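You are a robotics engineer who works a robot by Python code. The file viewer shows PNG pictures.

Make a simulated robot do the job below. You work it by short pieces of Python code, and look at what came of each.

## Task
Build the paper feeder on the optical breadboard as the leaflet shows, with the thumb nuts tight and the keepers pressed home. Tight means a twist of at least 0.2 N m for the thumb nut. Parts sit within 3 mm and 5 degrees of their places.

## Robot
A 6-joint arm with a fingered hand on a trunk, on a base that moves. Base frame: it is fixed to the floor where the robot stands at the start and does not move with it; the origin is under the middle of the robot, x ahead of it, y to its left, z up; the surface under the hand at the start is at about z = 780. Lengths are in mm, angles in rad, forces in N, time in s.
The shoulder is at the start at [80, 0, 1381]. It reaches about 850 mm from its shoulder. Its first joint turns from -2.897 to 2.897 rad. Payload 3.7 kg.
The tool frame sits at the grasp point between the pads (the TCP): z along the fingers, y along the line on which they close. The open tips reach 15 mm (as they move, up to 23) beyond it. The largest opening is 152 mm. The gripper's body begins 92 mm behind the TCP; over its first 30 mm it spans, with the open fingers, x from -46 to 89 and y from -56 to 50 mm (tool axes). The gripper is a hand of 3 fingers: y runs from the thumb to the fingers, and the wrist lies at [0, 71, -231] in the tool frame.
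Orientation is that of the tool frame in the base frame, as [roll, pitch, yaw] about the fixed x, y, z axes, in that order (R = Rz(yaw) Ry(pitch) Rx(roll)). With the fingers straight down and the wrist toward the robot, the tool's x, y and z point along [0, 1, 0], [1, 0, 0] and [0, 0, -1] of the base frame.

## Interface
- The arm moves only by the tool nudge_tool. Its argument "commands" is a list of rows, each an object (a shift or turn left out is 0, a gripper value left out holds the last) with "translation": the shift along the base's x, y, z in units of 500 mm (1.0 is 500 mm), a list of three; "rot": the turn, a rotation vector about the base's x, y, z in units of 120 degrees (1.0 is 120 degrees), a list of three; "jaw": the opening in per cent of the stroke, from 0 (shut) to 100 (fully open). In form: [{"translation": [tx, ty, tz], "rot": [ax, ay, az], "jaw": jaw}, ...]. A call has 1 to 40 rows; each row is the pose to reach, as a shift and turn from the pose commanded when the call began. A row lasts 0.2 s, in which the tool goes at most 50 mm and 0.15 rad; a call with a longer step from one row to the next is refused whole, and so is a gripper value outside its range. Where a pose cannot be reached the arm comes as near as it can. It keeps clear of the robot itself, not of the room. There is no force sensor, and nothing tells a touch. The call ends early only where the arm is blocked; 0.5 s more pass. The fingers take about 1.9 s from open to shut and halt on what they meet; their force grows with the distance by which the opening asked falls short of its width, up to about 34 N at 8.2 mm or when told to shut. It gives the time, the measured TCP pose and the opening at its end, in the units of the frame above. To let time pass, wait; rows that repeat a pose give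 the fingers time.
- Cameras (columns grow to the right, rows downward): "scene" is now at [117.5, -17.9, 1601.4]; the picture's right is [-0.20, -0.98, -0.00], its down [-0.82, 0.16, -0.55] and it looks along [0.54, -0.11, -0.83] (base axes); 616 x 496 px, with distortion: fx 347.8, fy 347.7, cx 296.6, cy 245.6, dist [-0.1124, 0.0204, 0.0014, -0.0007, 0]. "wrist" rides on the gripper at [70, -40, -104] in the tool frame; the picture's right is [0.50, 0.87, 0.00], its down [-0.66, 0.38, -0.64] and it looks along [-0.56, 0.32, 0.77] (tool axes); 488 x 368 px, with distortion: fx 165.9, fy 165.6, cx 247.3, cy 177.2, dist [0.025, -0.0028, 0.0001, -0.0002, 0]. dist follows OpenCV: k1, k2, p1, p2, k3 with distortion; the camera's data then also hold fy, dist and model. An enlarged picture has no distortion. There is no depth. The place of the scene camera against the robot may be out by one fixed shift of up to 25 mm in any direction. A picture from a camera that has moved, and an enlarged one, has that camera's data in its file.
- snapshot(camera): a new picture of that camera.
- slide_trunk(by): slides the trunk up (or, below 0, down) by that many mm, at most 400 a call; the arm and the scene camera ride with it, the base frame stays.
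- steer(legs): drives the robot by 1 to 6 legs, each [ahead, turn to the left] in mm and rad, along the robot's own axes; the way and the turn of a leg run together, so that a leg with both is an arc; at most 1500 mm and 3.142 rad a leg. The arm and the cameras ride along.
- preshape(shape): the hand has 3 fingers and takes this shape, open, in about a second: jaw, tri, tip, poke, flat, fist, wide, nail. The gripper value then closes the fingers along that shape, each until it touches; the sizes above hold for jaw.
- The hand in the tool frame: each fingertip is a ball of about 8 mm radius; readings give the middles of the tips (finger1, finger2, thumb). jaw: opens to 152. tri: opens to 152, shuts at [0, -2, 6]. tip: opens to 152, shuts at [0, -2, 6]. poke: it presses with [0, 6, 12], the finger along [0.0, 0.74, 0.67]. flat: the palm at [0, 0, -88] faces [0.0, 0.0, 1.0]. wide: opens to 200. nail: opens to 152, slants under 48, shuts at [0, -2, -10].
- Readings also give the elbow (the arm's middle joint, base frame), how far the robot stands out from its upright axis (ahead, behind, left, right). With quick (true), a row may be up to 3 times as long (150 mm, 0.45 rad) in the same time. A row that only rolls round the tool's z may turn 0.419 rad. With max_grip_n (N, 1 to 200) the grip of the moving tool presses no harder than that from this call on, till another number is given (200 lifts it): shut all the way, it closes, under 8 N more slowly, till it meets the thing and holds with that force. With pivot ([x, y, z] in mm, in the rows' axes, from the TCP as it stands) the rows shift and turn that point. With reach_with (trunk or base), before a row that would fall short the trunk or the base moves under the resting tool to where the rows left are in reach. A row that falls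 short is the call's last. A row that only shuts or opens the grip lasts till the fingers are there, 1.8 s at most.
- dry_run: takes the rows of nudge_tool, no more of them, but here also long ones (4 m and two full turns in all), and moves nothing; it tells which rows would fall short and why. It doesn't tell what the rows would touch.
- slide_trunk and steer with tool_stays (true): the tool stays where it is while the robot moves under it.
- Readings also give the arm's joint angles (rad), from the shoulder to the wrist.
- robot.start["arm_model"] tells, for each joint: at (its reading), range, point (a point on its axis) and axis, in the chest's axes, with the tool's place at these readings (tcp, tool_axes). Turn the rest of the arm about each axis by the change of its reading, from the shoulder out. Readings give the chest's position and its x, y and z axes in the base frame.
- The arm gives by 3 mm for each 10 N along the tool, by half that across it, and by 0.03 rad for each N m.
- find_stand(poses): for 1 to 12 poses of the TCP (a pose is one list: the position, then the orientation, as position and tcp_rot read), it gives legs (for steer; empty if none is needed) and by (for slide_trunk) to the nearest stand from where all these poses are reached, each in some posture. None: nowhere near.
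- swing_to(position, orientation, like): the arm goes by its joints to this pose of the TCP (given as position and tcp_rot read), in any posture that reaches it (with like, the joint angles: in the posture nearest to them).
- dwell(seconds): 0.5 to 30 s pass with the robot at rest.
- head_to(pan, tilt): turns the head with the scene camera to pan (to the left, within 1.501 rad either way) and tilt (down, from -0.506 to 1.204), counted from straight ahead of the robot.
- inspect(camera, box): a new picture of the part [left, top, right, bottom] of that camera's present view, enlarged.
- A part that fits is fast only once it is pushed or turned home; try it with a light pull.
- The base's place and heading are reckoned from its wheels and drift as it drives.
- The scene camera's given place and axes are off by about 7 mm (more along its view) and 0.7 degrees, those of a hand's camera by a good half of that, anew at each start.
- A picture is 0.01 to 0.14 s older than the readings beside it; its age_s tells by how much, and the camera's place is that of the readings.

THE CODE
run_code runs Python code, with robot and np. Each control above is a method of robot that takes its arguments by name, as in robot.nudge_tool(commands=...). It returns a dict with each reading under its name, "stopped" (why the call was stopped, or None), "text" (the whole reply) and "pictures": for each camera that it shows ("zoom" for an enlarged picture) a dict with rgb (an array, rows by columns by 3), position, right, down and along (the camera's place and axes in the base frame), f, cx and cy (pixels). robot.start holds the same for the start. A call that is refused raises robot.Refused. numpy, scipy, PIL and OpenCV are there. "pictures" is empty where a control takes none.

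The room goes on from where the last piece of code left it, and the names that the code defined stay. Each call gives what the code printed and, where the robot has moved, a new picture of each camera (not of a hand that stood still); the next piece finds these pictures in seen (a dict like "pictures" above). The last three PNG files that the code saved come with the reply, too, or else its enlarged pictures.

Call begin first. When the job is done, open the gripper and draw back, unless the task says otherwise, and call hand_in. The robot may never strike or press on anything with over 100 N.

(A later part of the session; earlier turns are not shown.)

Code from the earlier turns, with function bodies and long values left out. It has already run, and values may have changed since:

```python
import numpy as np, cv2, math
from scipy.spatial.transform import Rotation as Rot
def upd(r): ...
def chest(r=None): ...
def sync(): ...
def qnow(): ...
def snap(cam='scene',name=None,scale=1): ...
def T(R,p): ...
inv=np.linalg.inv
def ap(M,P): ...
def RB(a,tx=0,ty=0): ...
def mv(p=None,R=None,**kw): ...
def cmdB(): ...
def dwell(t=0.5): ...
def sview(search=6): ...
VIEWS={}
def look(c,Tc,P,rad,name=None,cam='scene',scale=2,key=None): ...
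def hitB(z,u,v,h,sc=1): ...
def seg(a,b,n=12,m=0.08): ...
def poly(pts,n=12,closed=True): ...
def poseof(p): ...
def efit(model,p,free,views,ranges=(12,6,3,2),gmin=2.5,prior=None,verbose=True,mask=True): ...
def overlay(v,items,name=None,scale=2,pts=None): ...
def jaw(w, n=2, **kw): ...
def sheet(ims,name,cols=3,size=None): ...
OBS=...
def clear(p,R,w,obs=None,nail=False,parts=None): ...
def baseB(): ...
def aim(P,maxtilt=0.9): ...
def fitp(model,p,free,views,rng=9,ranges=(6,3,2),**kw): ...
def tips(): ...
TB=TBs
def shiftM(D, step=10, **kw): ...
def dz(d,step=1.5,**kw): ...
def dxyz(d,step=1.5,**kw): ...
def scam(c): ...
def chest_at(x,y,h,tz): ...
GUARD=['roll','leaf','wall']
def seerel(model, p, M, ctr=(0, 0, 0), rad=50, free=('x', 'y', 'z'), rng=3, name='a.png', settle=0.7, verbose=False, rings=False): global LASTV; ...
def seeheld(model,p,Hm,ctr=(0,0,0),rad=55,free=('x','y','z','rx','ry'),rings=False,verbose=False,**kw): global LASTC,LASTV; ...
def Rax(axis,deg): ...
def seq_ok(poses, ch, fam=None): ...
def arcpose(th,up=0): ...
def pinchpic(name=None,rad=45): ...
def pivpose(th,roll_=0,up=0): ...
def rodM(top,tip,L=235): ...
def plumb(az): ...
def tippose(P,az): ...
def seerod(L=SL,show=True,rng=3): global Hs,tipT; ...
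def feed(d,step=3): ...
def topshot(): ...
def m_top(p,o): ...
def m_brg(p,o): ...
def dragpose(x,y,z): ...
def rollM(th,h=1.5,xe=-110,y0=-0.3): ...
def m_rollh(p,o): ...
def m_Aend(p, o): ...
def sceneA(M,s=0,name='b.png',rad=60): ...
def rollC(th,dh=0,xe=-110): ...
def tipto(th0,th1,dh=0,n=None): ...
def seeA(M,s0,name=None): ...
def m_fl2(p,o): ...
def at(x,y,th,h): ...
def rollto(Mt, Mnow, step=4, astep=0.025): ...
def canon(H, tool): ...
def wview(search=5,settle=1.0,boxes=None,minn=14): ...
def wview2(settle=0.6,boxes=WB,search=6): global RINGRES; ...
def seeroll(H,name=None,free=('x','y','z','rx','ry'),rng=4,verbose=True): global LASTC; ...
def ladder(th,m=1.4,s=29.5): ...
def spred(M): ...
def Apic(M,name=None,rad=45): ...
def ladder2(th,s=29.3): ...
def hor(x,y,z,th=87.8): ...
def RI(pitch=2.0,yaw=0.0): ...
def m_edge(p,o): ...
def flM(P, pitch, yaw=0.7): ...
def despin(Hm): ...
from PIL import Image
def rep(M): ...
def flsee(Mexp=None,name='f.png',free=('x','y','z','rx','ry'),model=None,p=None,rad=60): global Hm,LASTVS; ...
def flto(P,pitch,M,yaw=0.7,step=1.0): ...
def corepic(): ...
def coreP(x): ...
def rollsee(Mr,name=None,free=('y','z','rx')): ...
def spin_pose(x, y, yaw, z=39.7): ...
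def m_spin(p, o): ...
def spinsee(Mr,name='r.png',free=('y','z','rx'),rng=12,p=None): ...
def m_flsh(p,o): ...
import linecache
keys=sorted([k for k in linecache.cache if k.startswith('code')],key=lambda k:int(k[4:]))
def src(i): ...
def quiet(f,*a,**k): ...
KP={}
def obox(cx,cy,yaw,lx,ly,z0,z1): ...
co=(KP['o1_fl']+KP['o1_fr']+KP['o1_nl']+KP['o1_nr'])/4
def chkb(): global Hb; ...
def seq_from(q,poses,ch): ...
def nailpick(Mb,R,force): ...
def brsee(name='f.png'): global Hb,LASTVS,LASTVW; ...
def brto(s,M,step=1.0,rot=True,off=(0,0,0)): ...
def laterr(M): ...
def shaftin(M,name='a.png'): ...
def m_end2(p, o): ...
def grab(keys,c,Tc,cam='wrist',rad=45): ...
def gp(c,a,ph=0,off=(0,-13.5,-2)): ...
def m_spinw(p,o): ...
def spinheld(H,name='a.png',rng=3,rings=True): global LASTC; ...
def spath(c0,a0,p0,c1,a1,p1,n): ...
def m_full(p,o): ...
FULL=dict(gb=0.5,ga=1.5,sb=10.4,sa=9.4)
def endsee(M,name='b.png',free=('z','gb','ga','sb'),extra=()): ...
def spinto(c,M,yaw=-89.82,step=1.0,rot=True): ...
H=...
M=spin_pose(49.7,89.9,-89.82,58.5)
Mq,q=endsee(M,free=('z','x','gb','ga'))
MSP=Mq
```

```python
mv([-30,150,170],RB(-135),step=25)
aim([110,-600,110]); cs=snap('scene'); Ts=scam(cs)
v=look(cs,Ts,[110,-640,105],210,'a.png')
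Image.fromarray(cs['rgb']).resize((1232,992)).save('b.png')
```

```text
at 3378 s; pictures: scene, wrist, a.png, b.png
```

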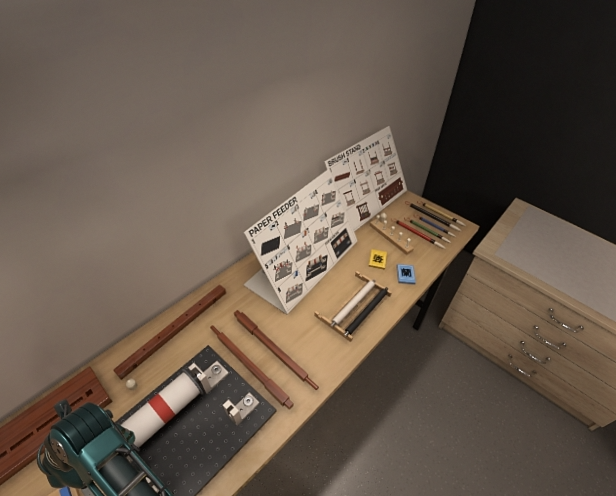

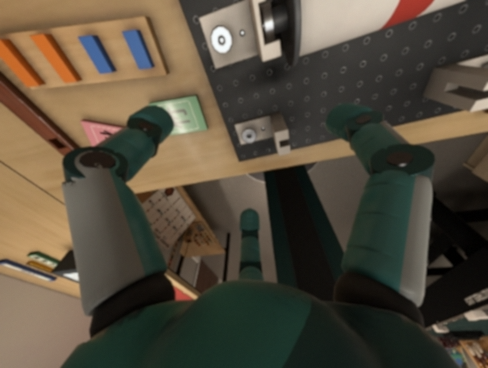

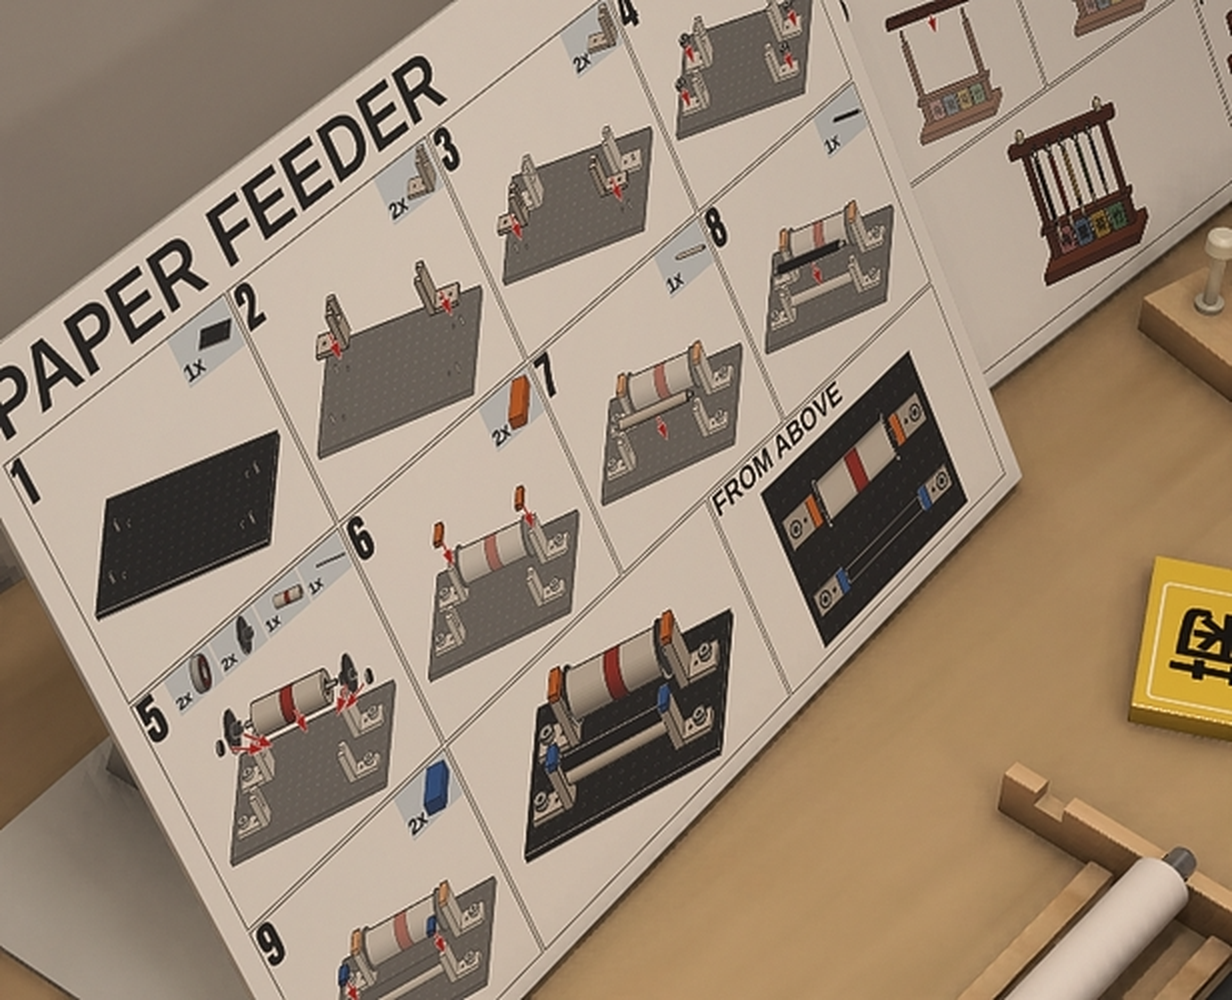

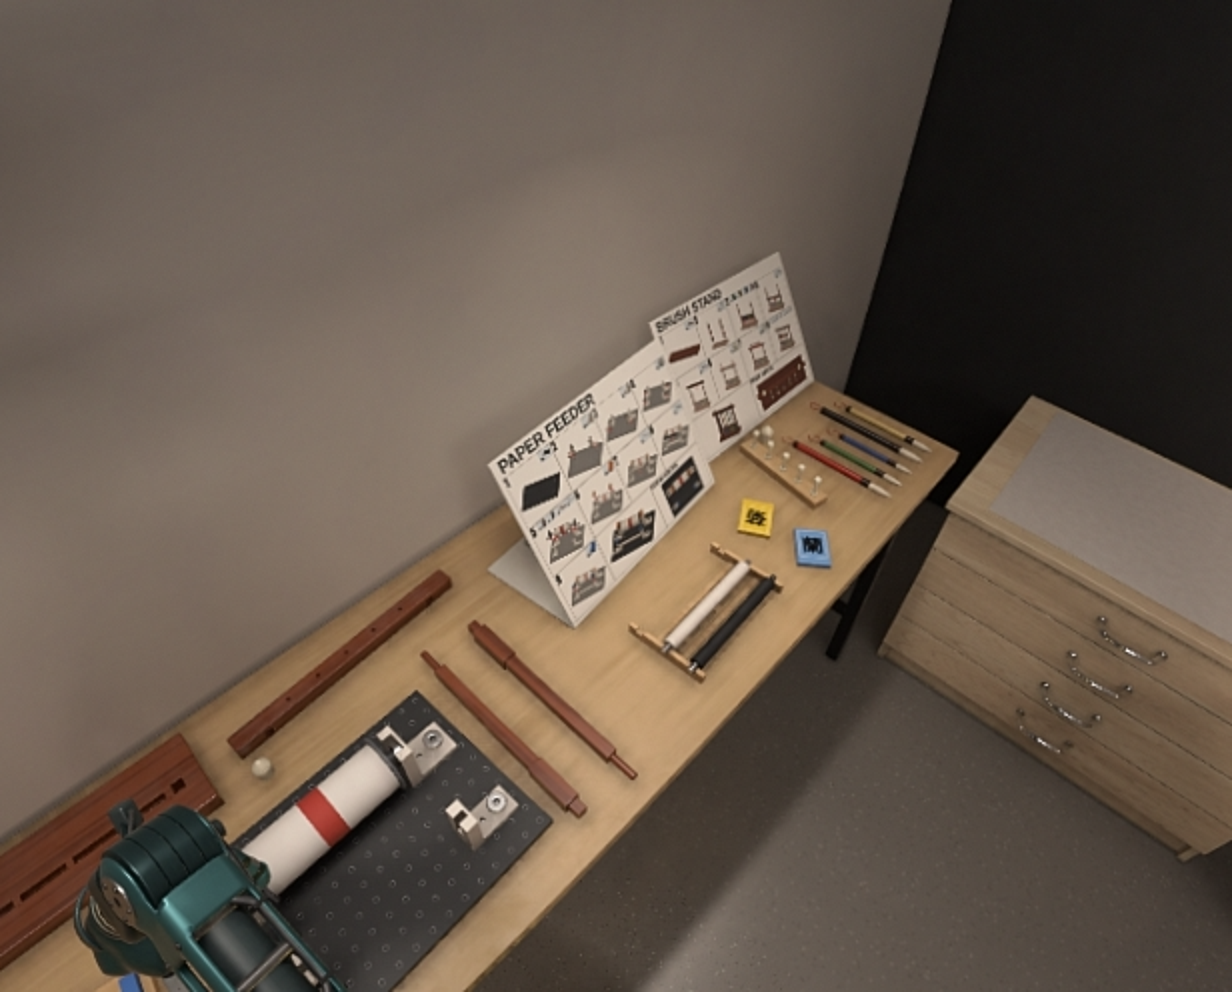

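```python
def m_keep(p,o):
    a=p['L']/2; b=p['Wd']/2; h=p['h']; c=0.0
    E=poly([(a,b,0),(-a,b,0),(-a,-b,0),(a,-b,0)],12)
    if p.get('low',1): E+=poly([(a,b,-h),(-a,b,-h),(-a,-b,-h),(a,-b,-h)],12)
    for sx in (1,-1):
        for sy in (1,-1): E.append(seg((sx*a,sy*b,-1),(sx*a,sy*b,-h+1),4))
    return E,[('b',(-a,-b,-h),(a,b,0))]
KV=[VIEWS['w13_a'],VIEWS['w13_b'],VIEWS['s13_k']]
u=(KP['blk_fr']-KP['blk_fl']); u/=np.linalg.norm(u); u[2]=0
KK={}
for i,(nm,L) in enumerate((('o1',50),('o2',50),('b1',38),('b2',38))):
    c_=co+u*54*i; q=dict(L=L,Wd=17.7,h=12,x=c_[0],y=c_[1],z=8.5,yaw=-9.3,rx=0,ry=0)
    q=fitp(m_keep,q,['x','y','z','yaw','L','Wd','h'],KV,rng=4); KK[nm]=q
sheet([overlay(v,[(m_keep,q) for q in KK.values()],scale=1.5) for v in KV[1:]],'a.png',cols=2)
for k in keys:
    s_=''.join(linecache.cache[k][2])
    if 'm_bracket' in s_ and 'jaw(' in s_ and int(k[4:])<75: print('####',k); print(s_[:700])
```

```text
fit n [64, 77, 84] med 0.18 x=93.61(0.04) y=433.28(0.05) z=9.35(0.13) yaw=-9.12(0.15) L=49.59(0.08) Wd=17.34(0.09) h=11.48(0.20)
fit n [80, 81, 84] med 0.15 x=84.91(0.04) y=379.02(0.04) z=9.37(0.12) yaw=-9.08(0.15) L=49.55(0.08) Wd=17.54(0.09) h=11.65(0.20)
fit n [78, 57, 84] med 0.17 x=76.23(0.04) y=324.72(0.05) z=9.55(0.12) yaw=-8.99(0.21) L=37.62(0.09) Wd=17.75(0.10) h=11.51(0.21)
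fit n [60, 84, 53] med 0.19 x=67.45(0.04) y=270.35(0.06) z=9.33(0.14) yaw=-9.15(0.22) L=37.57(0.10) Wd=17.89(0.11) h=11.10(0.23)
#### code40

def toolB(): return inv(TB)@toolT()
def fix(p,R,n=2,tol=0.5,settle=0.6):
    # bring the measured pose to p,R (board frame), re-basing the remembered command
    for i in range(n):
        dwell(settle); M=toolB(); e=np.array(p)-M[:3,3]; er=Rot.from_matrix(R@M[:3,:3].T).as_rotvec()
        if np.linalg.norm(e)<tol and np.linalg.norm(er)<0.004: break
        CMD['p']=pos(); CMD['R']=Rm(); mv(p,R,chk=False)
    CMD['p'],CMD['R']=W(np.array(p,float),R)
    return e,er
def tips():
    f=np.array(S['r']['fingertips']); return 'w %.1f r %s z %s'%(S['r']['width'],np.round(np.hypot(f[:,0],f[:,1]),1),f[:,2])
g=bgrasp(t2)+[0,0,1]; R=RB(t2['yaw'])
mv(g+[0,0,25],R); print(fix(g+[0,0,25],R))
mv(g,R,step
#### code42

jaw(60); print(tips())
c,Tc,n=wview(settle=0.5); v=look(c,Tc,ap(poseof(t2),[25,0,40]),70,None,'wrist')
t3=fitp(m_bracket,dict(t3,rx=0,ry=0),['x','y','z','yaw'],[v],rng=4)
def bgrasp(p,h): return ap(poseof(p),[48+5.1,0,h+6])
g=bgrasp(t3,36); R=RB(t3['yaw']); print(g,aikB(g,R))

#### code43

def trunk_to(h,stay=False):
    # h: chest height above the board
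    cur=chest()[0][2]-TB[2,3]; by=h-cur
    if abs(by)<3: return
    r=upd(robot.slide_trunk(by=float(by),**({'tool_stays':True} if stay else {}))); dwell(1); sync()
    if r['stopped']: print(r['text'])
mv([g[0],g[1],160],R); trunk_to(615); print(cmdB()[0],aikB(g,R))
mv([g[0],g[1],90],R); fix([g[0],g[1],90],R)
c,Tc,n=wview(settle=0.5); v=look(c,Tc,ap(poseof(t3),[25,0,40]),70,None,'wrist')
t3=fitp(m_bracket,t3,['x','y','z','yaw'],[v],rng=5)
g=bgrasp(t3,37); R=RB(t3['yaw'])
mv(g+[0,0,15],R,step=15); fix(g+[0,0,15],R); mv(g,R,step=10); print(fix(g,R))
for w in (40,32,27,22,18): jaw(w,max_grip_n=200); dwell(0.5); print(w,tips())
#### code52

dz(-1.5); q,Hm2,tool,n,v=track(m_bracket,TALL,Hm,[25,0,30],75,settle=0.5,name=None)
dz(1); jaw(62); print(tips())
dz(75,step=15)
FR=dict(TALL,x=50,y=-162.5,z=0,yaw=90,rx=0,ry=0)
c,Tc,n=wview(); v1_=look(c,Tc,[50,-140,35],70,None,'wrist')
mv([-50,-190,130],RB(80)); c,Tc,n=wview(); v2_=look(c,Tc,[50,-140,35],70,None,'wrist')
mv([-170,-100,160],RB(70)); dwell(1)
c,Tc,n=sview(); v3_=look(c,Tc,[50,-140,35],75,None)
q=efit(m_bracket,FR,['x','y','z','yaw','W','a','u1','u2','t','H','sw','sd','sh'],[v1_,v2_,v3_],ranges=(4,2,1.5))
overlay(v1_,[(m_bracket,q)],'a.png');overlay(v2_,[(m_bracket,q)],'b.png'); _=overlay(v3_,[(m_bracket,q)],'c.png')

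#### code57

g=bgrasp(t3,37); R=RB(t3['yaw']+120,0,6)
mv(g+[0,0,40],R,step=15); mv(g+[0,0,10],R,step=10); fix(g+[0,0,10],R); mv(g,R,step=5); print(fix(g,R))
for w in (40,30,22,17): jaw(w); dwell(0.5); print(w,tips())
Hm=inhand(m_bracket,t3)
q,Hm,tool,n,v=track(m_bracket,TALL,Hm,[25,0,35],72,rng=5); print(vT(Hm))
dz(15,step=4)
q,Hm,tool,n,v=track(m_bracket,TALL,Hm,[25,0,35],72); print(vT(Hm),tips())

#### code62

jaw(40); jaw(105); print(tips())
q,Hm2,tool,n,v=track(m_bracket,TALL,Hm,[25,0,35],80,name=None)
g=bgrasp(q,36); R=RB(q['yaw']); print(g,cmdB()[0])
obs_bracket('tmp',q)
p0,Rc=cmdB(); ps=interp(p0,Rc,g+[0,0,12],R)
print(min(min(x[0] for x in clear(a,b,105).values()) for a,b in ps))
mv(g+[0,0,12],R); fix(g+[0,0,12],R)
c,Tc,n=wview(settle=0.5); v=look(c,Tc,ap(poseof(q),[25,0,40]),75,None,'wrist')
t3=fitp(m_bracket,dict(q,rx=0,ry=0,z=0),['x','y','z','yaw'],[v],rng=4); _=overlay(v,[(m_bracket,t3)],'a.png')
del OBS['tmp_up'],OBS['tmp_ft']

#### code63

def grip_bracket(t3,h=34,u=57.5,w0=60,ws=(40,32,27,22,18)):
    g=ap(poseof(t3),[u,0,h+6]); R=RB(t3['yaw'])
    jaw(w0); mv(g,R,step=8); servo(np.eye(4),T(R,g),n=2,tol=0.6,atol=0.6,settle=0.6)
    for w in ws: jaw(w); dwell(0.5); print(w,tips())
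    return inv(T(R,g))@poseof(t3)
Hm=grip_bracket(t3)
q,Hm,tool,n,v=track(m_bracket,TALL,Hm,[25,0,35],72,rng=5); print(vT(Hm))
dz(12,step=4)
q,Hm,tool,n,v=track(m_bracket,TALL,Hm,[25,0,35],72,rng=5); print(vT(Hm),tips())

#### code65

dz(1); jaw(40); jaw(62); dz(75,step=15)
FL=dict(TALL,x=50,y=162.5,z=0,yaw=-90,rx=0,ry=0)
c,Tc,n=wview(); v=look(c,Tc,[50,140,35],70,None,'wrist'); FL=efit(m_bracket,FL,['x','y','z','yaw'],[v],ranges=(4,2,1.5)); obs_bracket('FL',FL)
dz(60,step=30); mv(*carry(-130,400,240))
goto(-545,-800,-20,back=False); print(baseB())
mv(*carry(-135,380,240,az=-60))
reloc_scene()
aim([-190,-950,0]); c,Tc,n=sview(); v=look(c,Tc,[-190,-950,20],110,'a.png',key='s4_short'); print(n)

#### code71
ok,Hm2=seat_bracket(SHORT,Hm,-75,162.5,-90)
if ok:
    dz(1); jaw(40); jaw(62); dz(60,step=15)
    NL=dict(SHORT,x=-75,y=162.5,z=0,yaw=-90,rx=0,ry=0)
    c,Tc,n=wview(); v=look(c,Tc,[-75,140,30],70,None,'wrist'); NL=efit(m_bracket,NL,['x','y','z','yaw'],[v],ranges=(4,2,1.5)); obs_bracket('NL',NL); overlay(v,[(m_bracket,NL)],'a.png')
at 3378 s; pictures: a.png
```

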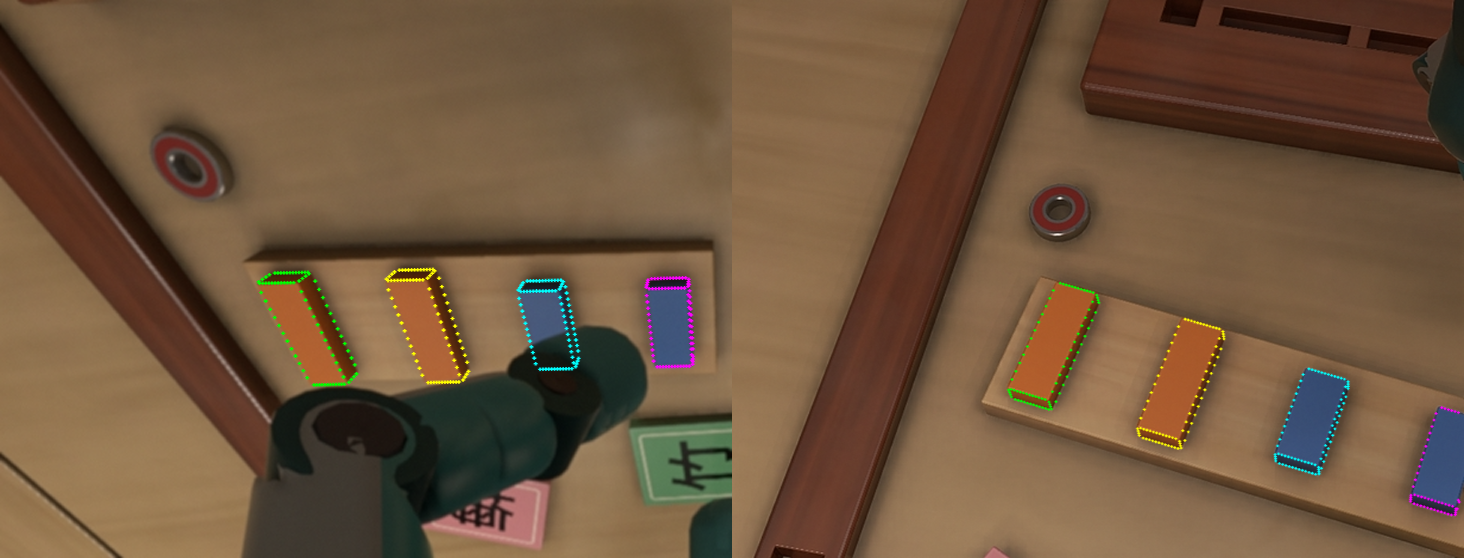

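```python
for nm,q in KK.items():
    q.update(L=50 if nm[0]=='o' else 38,Wd=17.7,h=12,z=9.4,yaw=-9.1); q['L']-=0.4
    OBS['k'+nm]=obox(q['x'],q['y'],-9.1,q['L'],18,-3,9.4)
def kpose(nm): q=KK[nm]; return T(Rax([0,0,1],q['yaw']),[q['x'],q['y'],q['z']])
def kgrip(Mk,da,yoff,dep=3.5):
    a=np.degrees(np.arctan2(Mk[1,0],Mk[0,0]))+da; R=RB(a); return Mk[:3,3]-R@np.array([0,yoff,6-dep]),R
pg,Rg=kgrip(kpose('o2'),-90,-9)
ob={k:OBS[k] for k in ('kblock','ko1','ko2','kb1','xbar','wbase')}
print(pg,clear(pg,Rg,44,ob))
b=baseB()
for tz in (440,480,520,560): print(tz,seq_ok([(pg+[0,0,100],Rg),(pg,Rg)],chest_at(b[0],b[1],b[2],tz),-1))
print('end grip')
pe,Re=kgrip(kpose('o2'),180,-29)
print(pe,clear(pe,Re,np.array([20,20,120]),ob),clear(pe,Re,120,ob))
print(robot.start['text'][:1500] if 'text' in robot.start else '')
```

```text
[ 83.484 370.129  11.9  ] {'kblock': (0.4, 0), 'ko1': (11.4, 2), 'ko2': (3.5, 2), 'kb1': (14.1, 0), 'xbar': (71.7, 2), 'wbase': (83.5, 0)}
440 (np.float64(0.45478663733646246), array([-0.411,  0.885,  0.   ,  1.172,  0.571, -1.62 ,  2.304]), array([-0.411,  0.805,  0.   ,  0.95 ,  0.584, -1.366,  2.139]))
480 (np.float64(0.34095634951901993), array([-0.411,  0.841,  0.   ,  1.106,  0.571, -1.527,  2.245]), array([-0.411,  0.811,  0.   ,  0.787,  0.608, -1.236,  2.048]))
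520 (np.float64(0.13954107784375067), array([-0.411,  0.813,  0.   ,  1.011,  0.577, -1.423,  2.178]), array([-0.411,  0.874,  0.   ,  0.499,  0.669, -1.056,  1.901]))
560 (-1, None)
end grip
[ 56.273 383.602  11.9  ] {'kblock': (3.4, 0), 'ko1': (21.2, 1), 'ko2': (5.7, 2), 'kb1': (25.0, 0), 'xbar': (69.1, 1), 'wbase': (78.8, 2)} {'kblock': (4.1, 2), 'ko1': (29.7, 1), 'ko2': (5.7, 2), 'kb1': (35.7, 0), 'xbar': (35.9, 1), 'wbase': (78.8, 2)}
time_s: 0.0
position: [463.3, -382.5, 1032.2]
tcp_rot: [-3.141, 0.0, 1.572]
width: 152.0
shape: jaw
fingertips: [[73.3, 41.2, 6.3], [-73.1, 41.9, 5.8], [-0.5, -84.6, 5.9]]
joint angles: [0.7, 1.354, 0.0, 0.04, -0.457, -1.929, -0.744]
elbow: [342.6, -221.0, 1341.1]
trunk travel left (down, up): [-742.0, 98.0]
robot x, y, heading: [-2.9, 0.1, -0.003]
stands out: [595.0, 268.0, 304.0, 467.0]
chest position: [0.5, 0.2, 1379.7]
chest axes: [[1.0, 0.0, 0.0], [0.0, 1.0, 0.0001], [0.0, -0.0001, 1.0]]
head pan, tilt: [-0.199, 0.983]
at 3378 s; pictures: none, as the robot has not moved
```

```python
GUARD[:]=['leaf','wall','NL_up','NR_up','FL_up','FR_up','roll','discB','discA']
mv([-20,300,170],RB(-125),jaw=100*44/152,step=25)
r=upd(robot.slide_trunk(by=-110.)); sync(); mv([0,330,140],RB(-120),step=25)
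r=upd(robot.slide_trunk(by=-105.)); dwell(1); sync(); print(cmdB()[0],chest()[0][2]-TB[2,3])
mv([40,350,70],RB(-110),step=20)
mv(pg+[0,0,30],Rg,step=15)
KO=dict(L=49.6,Wd=17.6,h=12); KB=dict(L=37.6,Wd=17.6,h=12)
Mk,tool,n=seerel(m_keep,KO,kpose('o2'),ctr=(0,0,-5),rad=55,free=('x','y','z','yaw'),rng=5,verbose=True); print(Mk[:3,3],tool[:3,3],cmdB()[0])
```

```text
[ -1.15  329.575  33.859] 462.9594655089769
fit n [75] med 0.15 x=-1.27(0.10) y=0.46(0.06) z=0.02(0.18) yaw=0.07(0.16)
[ 83.721 379.67    9.421] [ 84.147 370.894  41.659] [ 83.484 370.129  41.9  ]
at 3390 s; pictures: scene, wrist, a.png
```

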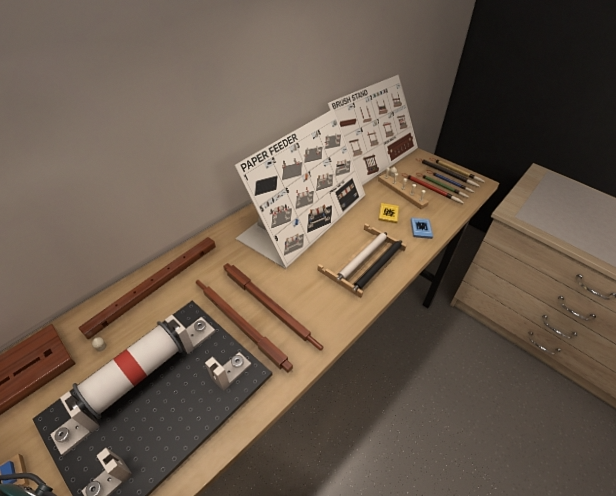

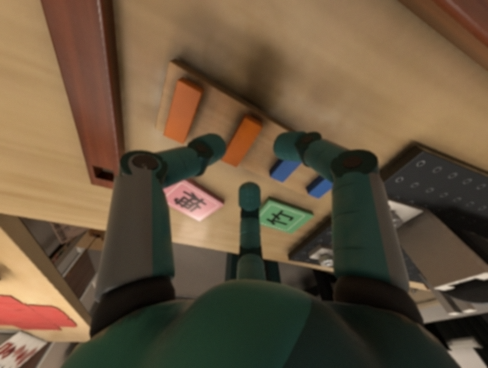

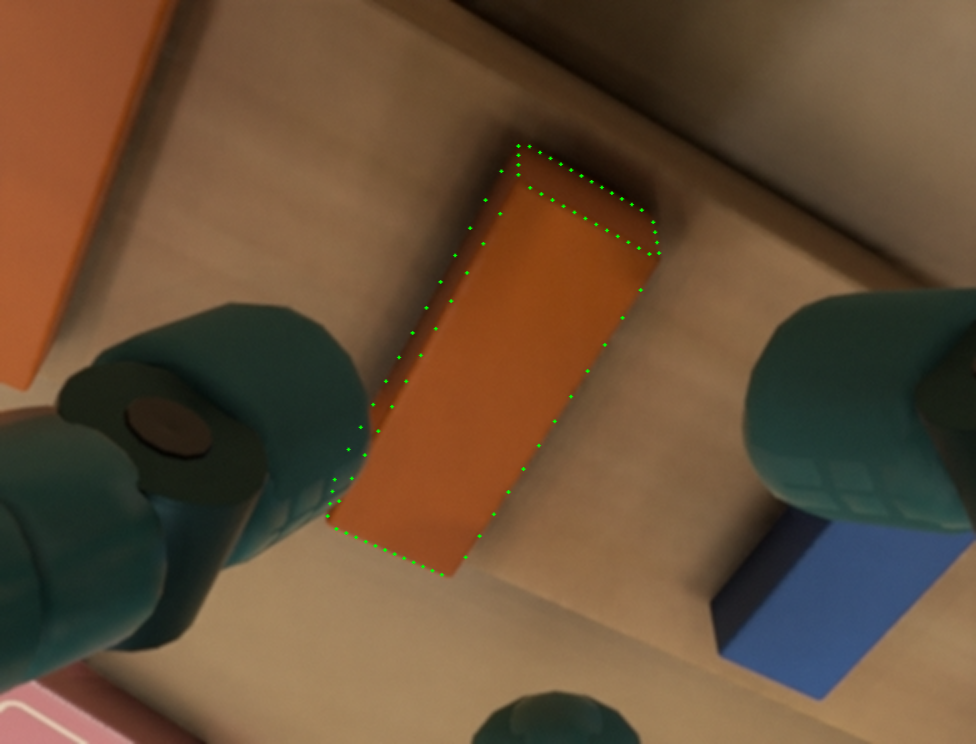

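```python
def kservo(P,Mk,da,yoff,dep,up=0,n=3,tol=0.6,name='a.png'):
    for i in range(n+1):
        Mk,tool,k=seerel(m_keep,P,Mk,ctr=(0,0,-5),rad=50,free=('x','y','z','yaw'),rng=3,name=name)
        pg,Rg=kgrip(Mk,da,yoff,dep); e=pg+[0,0,up]-tool[:3,3]; er=Rot.from_matrix(Rg@tool[:3,:3].T).as_rotvec(); print(' off',e.round(2),np.degrees(er).round(2))
        if (np.linalg.norm(e[:2])<tol and abs(e[2])<0.7 and np.abs(er).max()<0.012) or i==n: return Mk,tool
        D=T(Rot.from_rotvec(er*(np.abs(er).max()>0.008)).as_matrix(),[0,0,0]); D[:3,3]=tool[:3,3]-D[:3,:3]@tool[:3,3]+e; shiftM(D,step=5)
def kheld(P,Hk,name='a.png',rings=False,rng=2):
    H2,tool,n=seeheld(m_keep,P,Hk,ctr=(0,0,-5),rad=45,free=('x','y','z','yaw','rx','ry'),name=name,rings=rings,rng=rng,settle=0.5)
    print('   in hand',H2[:3,3].round(2),'up',H2[:3,2].round(3),'long',H2[:3,0].round(3),tips()); return H2,tool
Mk,tool=kservo(KO,Mk,-90,-8,3.0,up=14,n=1,name=None)
Mk,tool=kservo(KO,Mk,-90,-8,3.0,name='b.png')
Hk=inv(tool)@Mk
jaw(36,max_grip_n=8)
for w in (30,26,22,18):
    jaw(w,n=3); print(w,tips())
Hk,tool=kheld(KO,Hk,name=None)
dz(4,step=1); Hk,tool=kheld(KO,Hk); print((tool@Hk)[:3,3],Mk[:3,3])
```

```text
off [ -1.66   0.89 -15.03] [0.27 0.01 0.02]
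 off [-0.12  0.07  0.29] [ 0.27  0.01 -0.02]
 off [ -0.12   0.07 -13.71] [ 0.27  0.01 -0.02]
 off [-0.13 -0.27 -0.94] [ 0.43 -0.07  0.07]
 off [ 0.88  0.11 -1.25] [ 0.43 -0.07  0.06]
 off [ 0.2  -0.04 -0.96] [ 0.27 -0.33  0.18]
30 w 29.3 r [16.6 17.4 22.1] z [3.3 3.9 5.1]
26 w 29.8 r [15.1 16.7 22.1] z [2.6 4.3 5.1]
22 w 29.8 r [15.1 16.7 22.1] z [2.6 4.3 5.1]
18 w 29.4 r [16.2 16.7 22.1] z [3.5 4.3 5.1]
held shift x 0.08 y -0.93 z 1.65 yaw -0.32 rx -1.35 ry -0.20 n 0
   in hand [ 0.28 -7.07  2.27] up [-0.008 -0.018 -1.   ] long [ 1.     0.002 -0.008] w 29.3 r [16.2 16.7 22.1] z [3.5 4.3 5.1]
held shift x 0.15 y -0.00 z 0.10 yaw 0.01 rx -0.38 ry -0.70 n 0
   in hand [ 0.43 -7.07  2.17] up [-0.021 -0.025 -0.999] long [ 1.     0.002 -0.021] w 29.2 r [16.2 16.7 22.1] z [4.6 4.3 5.1]
[ 84.5   378.313  11.64 ] [ 82.675 378.697   9.396]
at 3405 s; pictures: scene, wrist, b.png, a.png
```

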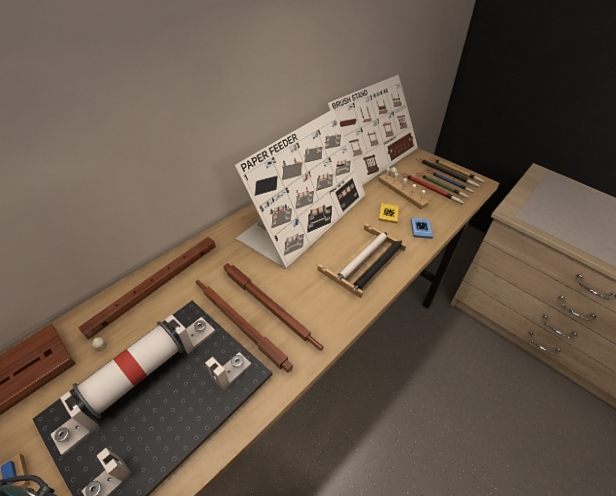

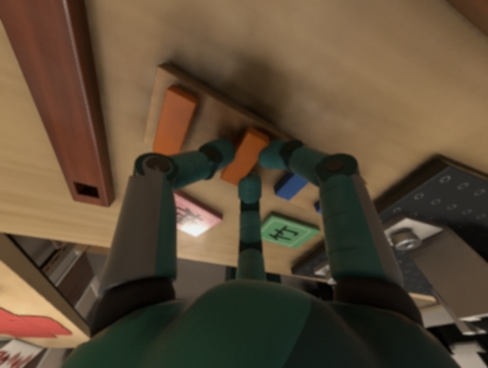

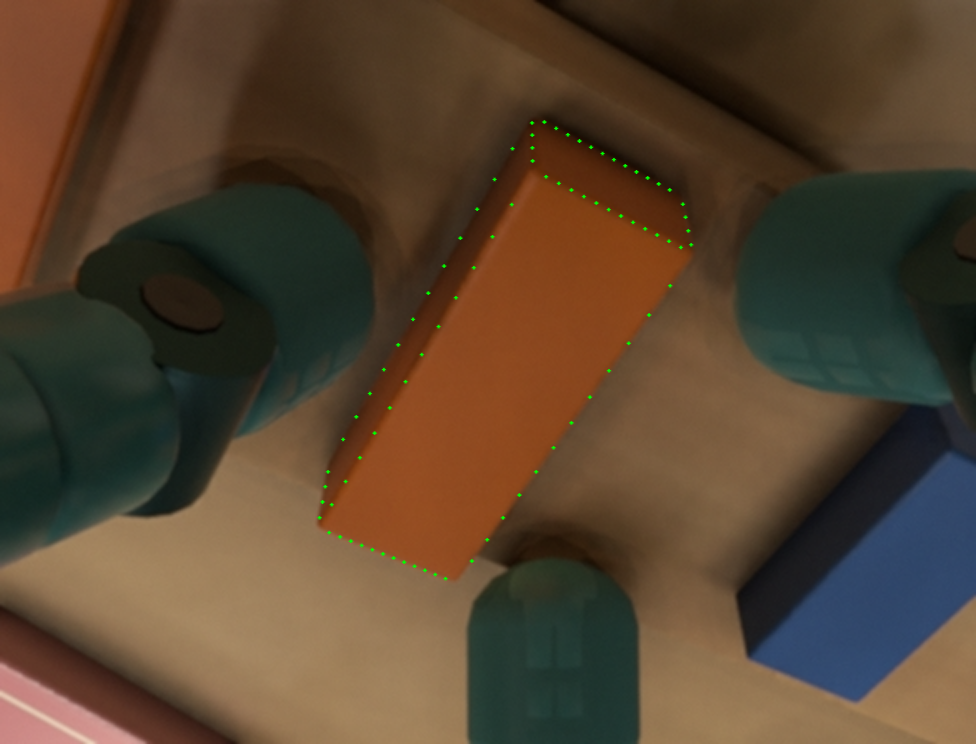

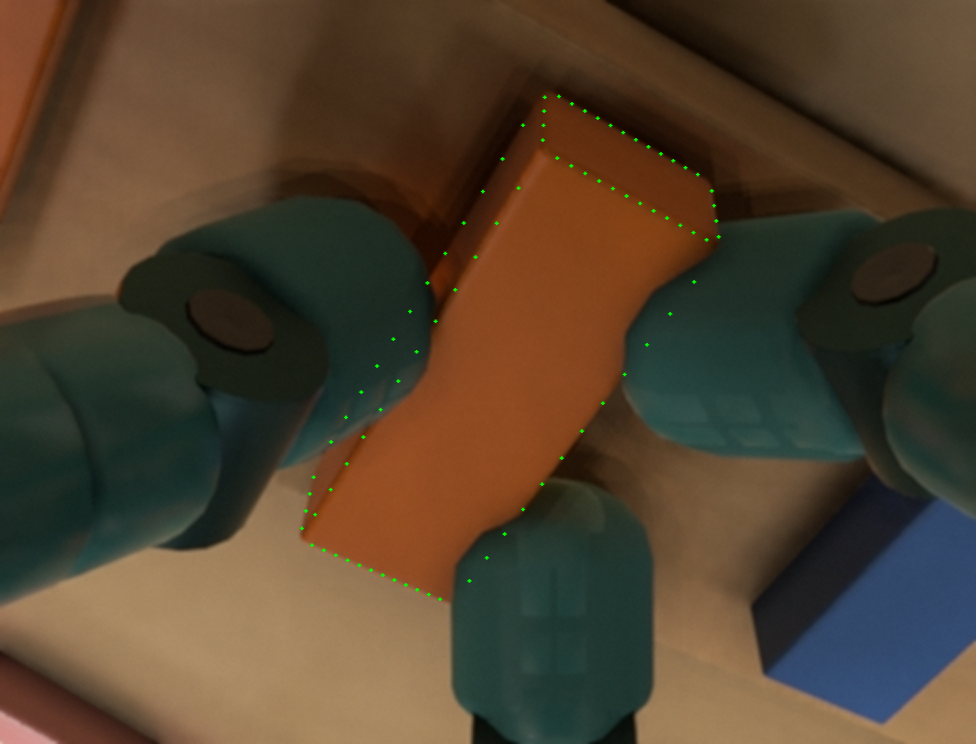

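```python
KPICK=dict(cmd=cmdB(),Mk=Mk.copy())
dz(14,step=2); Hk,tool=kheld(KO,Hk,name=None)
dz(22,step=4); Hk,tool=kheld(KO,Hk,name=None)
c,Tc=LASTC; vp=look(c,Tc,Mk[:3,3]-[0,0,5],60,'a.png','wrist')
aim(Mk[:3,3]); cs=snap('scene'); Ts=scam(cs); v=look(cs,Ts,Mk[:3,3]+[0,0,15],70,'b.png')
```

```text
held shift x 0.08 y 0.02 z -0.24 yaw 0.06 rx 0.43 ry 0.76 n 0
   in hand [ 0.51 -7.08  2.41] up [-0.007 -0.017 -1.   ] long [ 1.     0.001 -0.007] w 28.0 r [16.2 16.7 22.1] z [4.6 4.3 5.1]
held shift x -0.33 y -0.10 z -0.40 yaw -0.08 rx -0.34 ry -0.16 n 0
   in hand [ 0.19 -6.97  2.81] up [-0.01  -0.023 -1.   ] long [ 1.     0.003 -0.01 ] w 28.5 r [16.2 16.7 22.1] z [4.6 4.3 5.1]
at 3412 s; pictures: scene, wrist, a.png, b.png
```

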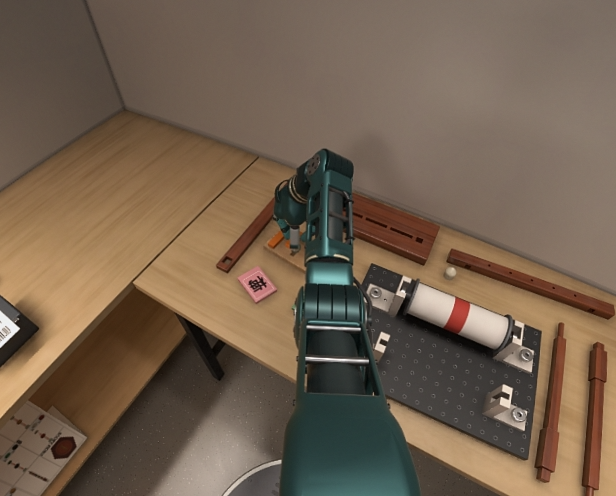

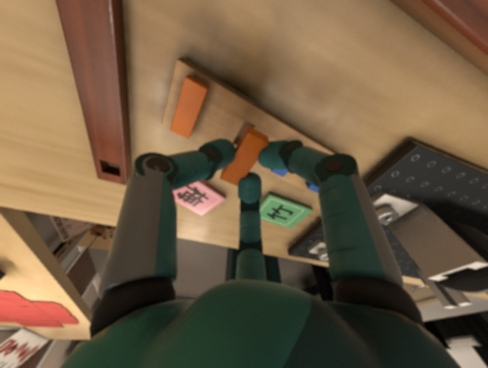

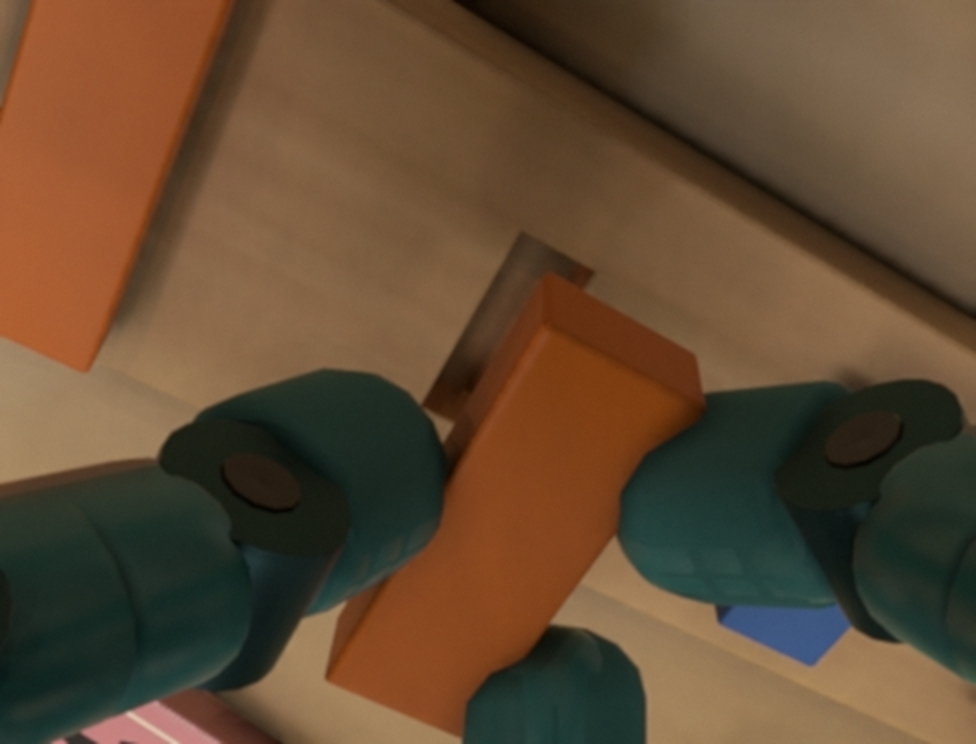

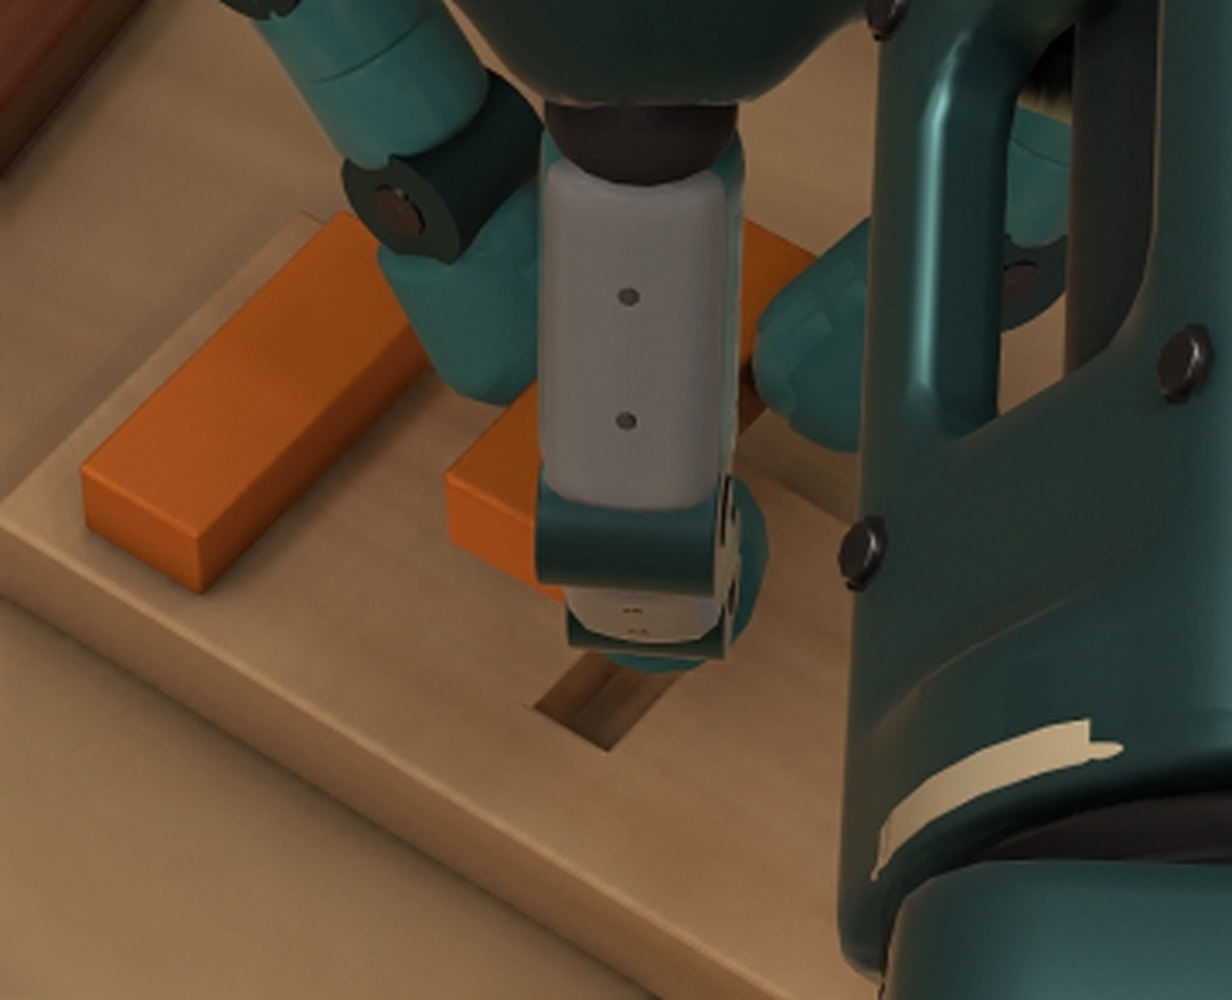

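```python
Mk0=KPICK['Mk']
for uv in ((523,232),(595,272),(422,403)):
    print(ap(inv(Mk0),hitB(vp,*uv,Mk0[2,3]-12,2)).round(2))
# the block's own edges and the other keeper as a check on this view
q=efit(m_keep,dict(KO,M=kpose('o1'),x=0,y=0,z=0,yaw=0),['x','y','z'],[vp],ranges=(10,6,3)); print(poseof(q)[:3,3])
print([hitB(v,*uv,-2.6,2).round(2) for uv in ((533,706),(609,750))],np.linalg.norm(hitB(v,533,706,-2.6,2)-hitB(v,609,750,-2.6,2)))
qs=fitp(m_keep,dict(KO,M=kpose('o1'),x=0,y=0,z=0,yaw=0),['x','y'],[v],rng=12); M1=poseof(qs)
print([ap(inv(M1),hitB(v,*uv,-2.6,2)).round(2) for uv in ((533,706),(609,750))])
```

```text
[ 15.88   3.9  -12.  ]
[ 15.81  -6.78 -12.  ]
[-12.04   4.36 -12.  ]
fit n [44] med 0.31 x=-176.82(12.10) y=16.86(1.33) z=-276.37(18.92)
[ -78.315  477.893 -266.968]
[array([ 71.48, 384.21,  -2.6 ]), array([ 69.89, 373.42,  -2.6 ])] 10.904089832774767
fit n [68] med 0.32 x=0.19(0.06) y=-2.35(0.05)
[array([-14.28, -49.6 , -12.  ]), array([-14.14, -60.5 , -12.  ])]
at 3412 s; pictures: none, as the robot has not moved
```

```python
for i in range(3):
    dwell(2.5); Hk,tool=kheld(KO,Hk,name=None)
p0,R0_=cmdB(); camp=Ts[:3,3]; print(camp)
for axis_az in (-9,10,30):
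  for ang in (-55,-45,45,55):
    for P in ([85,379,130],[60,340,150]):
        R=Rax([np.cos(np.radians(axis_az)),np.sin(np.radians(axis_az)),0],ang)@R0_; d=np.array(P)-camp; d/=np.linalg.norm(d)
        m=seq_from(qnow(),[(p0,R0_),(P,R)],chest())[0]
        if m>0.05: print(axis_az,ang,P,round(m,2),'view in tool',(R.T@d).round(2))
```

```text
held shift x 0.04 y -0.05 z -0.04 yaw -0.03 rx 0.17 ry 0.14 n 0
   in hand [ 0.23 -6.93  2.85] up [-0.008 -0.02  -1.   ] long [ 1.     0.003 -0.008] w 28.4 r [16.2 16.7 22.1] z [4.6 4.3 5.1]
held shift x 0.04 y 0.00 z 0.10 yaw -0.03 rx -0.30 ry -0.41 n 0
   in hand [ 0.28 -6.93  2.75] up [-0.015 -0.025 -1.   ] long [ 1.     0.004 -0.015] w 28.8 r [17.8 16.7 22.1] z [3.9 4.3 5.1]
held shift x -0.00 y 0.00 z -0.05 yaw 0.00 rx 0.13 ry 0.25 n 0
   in hand [ 0.27 -6.93  2.8 ] up [-0.011 -0.023 -1.   ] long [ 1.     0.004 -0.011] w 28.7 r [17.8 16.7 22.1] z [3.9 4.3 5.1]
[-371.652  137.248  668.98 ]
-9 45 [85, 379, 130] 0.57 view in tool [0.55 0.22 0.8 ]
-9 45 [60, 340, 150] 0.55 view in tool [0.56 0.25 0.79]
-9 55 [85, 379, 130] 0.57 view in tool [0.55 0.35 0.75]
-9 55 [60, 340, 150] 0.57 view in tool [0.56 0.38 0.73]
10 -55 [60, 340, 150] 0.18 view in tool [ 0.39 -0.88  0.28]
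10 -45 [60, 340, 150] 0.26 view in tool [ 0.41 -0.82  0.4 ]
10 45 [85, 379, 130] 0.48 view in tool [0.74 0.12 0.66]
10 45 [60, 340, 150] 0.51 view in tool [0.75 0.16 0.65]
10 55 [85, 379, 130] 0.36 view in tool [0.78 0.23 0.59]
10 55 [60, 340, 150] 0.54 view in tool [0.78 0.26 0.57]
30 -55 [85, 379, 130] 0.35 view in tool [ 0.17 -0.88  0.43]
30 -55 [60, 340, 150] 0.34 view in tool [ 0.16 -0.87  0.47]
30 -45 [85, 379, 130] 0.46 view in tool [ 0.23 -0.82  0.53]
30 -45 [60, 340, 150] 0.28 view in tool [ 0.22 -0.8   0.56]
30 45 [60, 340, 150] 0.41 view in tool [0.88 0.01 0.48]
30 55 [60, 340, 150] 0.24 view in tool [0.92 0.07 0.38]
at 3421 s; pictures: scene, wrist, 6336_zoom.png, 6340_zoom.png, 6344_zoom.png
```

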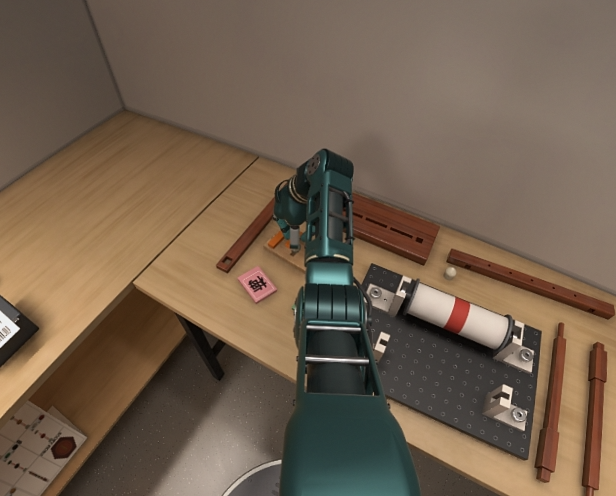

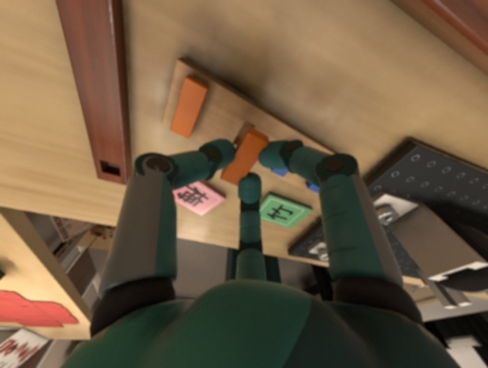

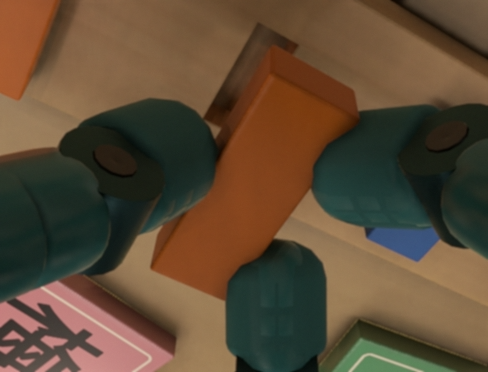

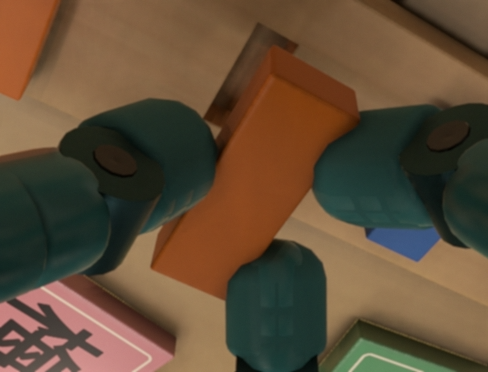

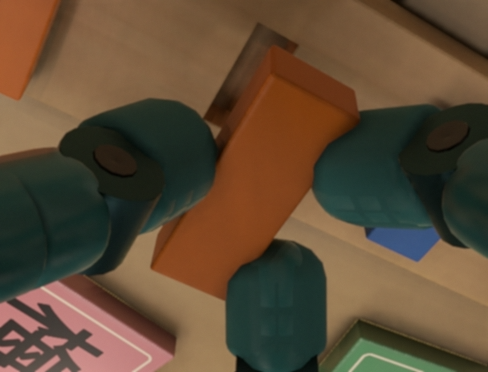

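```python
GUARD[:]=['leaf','wall','NL_up','FL_up','roll','discB','table','wbase']
R=Rax([np.cos(np.radians(10)),np.sin(np.radians(10)),0],-55)@R0_
dz(40,step=10); mv([60,340,150],R,step=15,astep=0.07)
Hk,tool=kheld(KO,Hk,name=None)
aim([60,340,150]); cs,Ts,ns=sview(); Mh=tool@Hk; v=look(cs,Ts,ap(Mh,[0,0,-10]),45,'a.png'); print(ns)
```

```text
held shift x -0.27 y 0.03 z -1.25 yaw -0.41 rx -1.11 ry 2.32 n 0
   in hand [ 0.01 -6.94  4.05] up [ 0.03  -0.042 -0.999] long [0.999 0.012 0.03 ] w 28.4 r [16.5 16.7 22.1] z [3.5 4.3 5.1]
86
at 3428 s; pictures: scene, wrist, a.png
```

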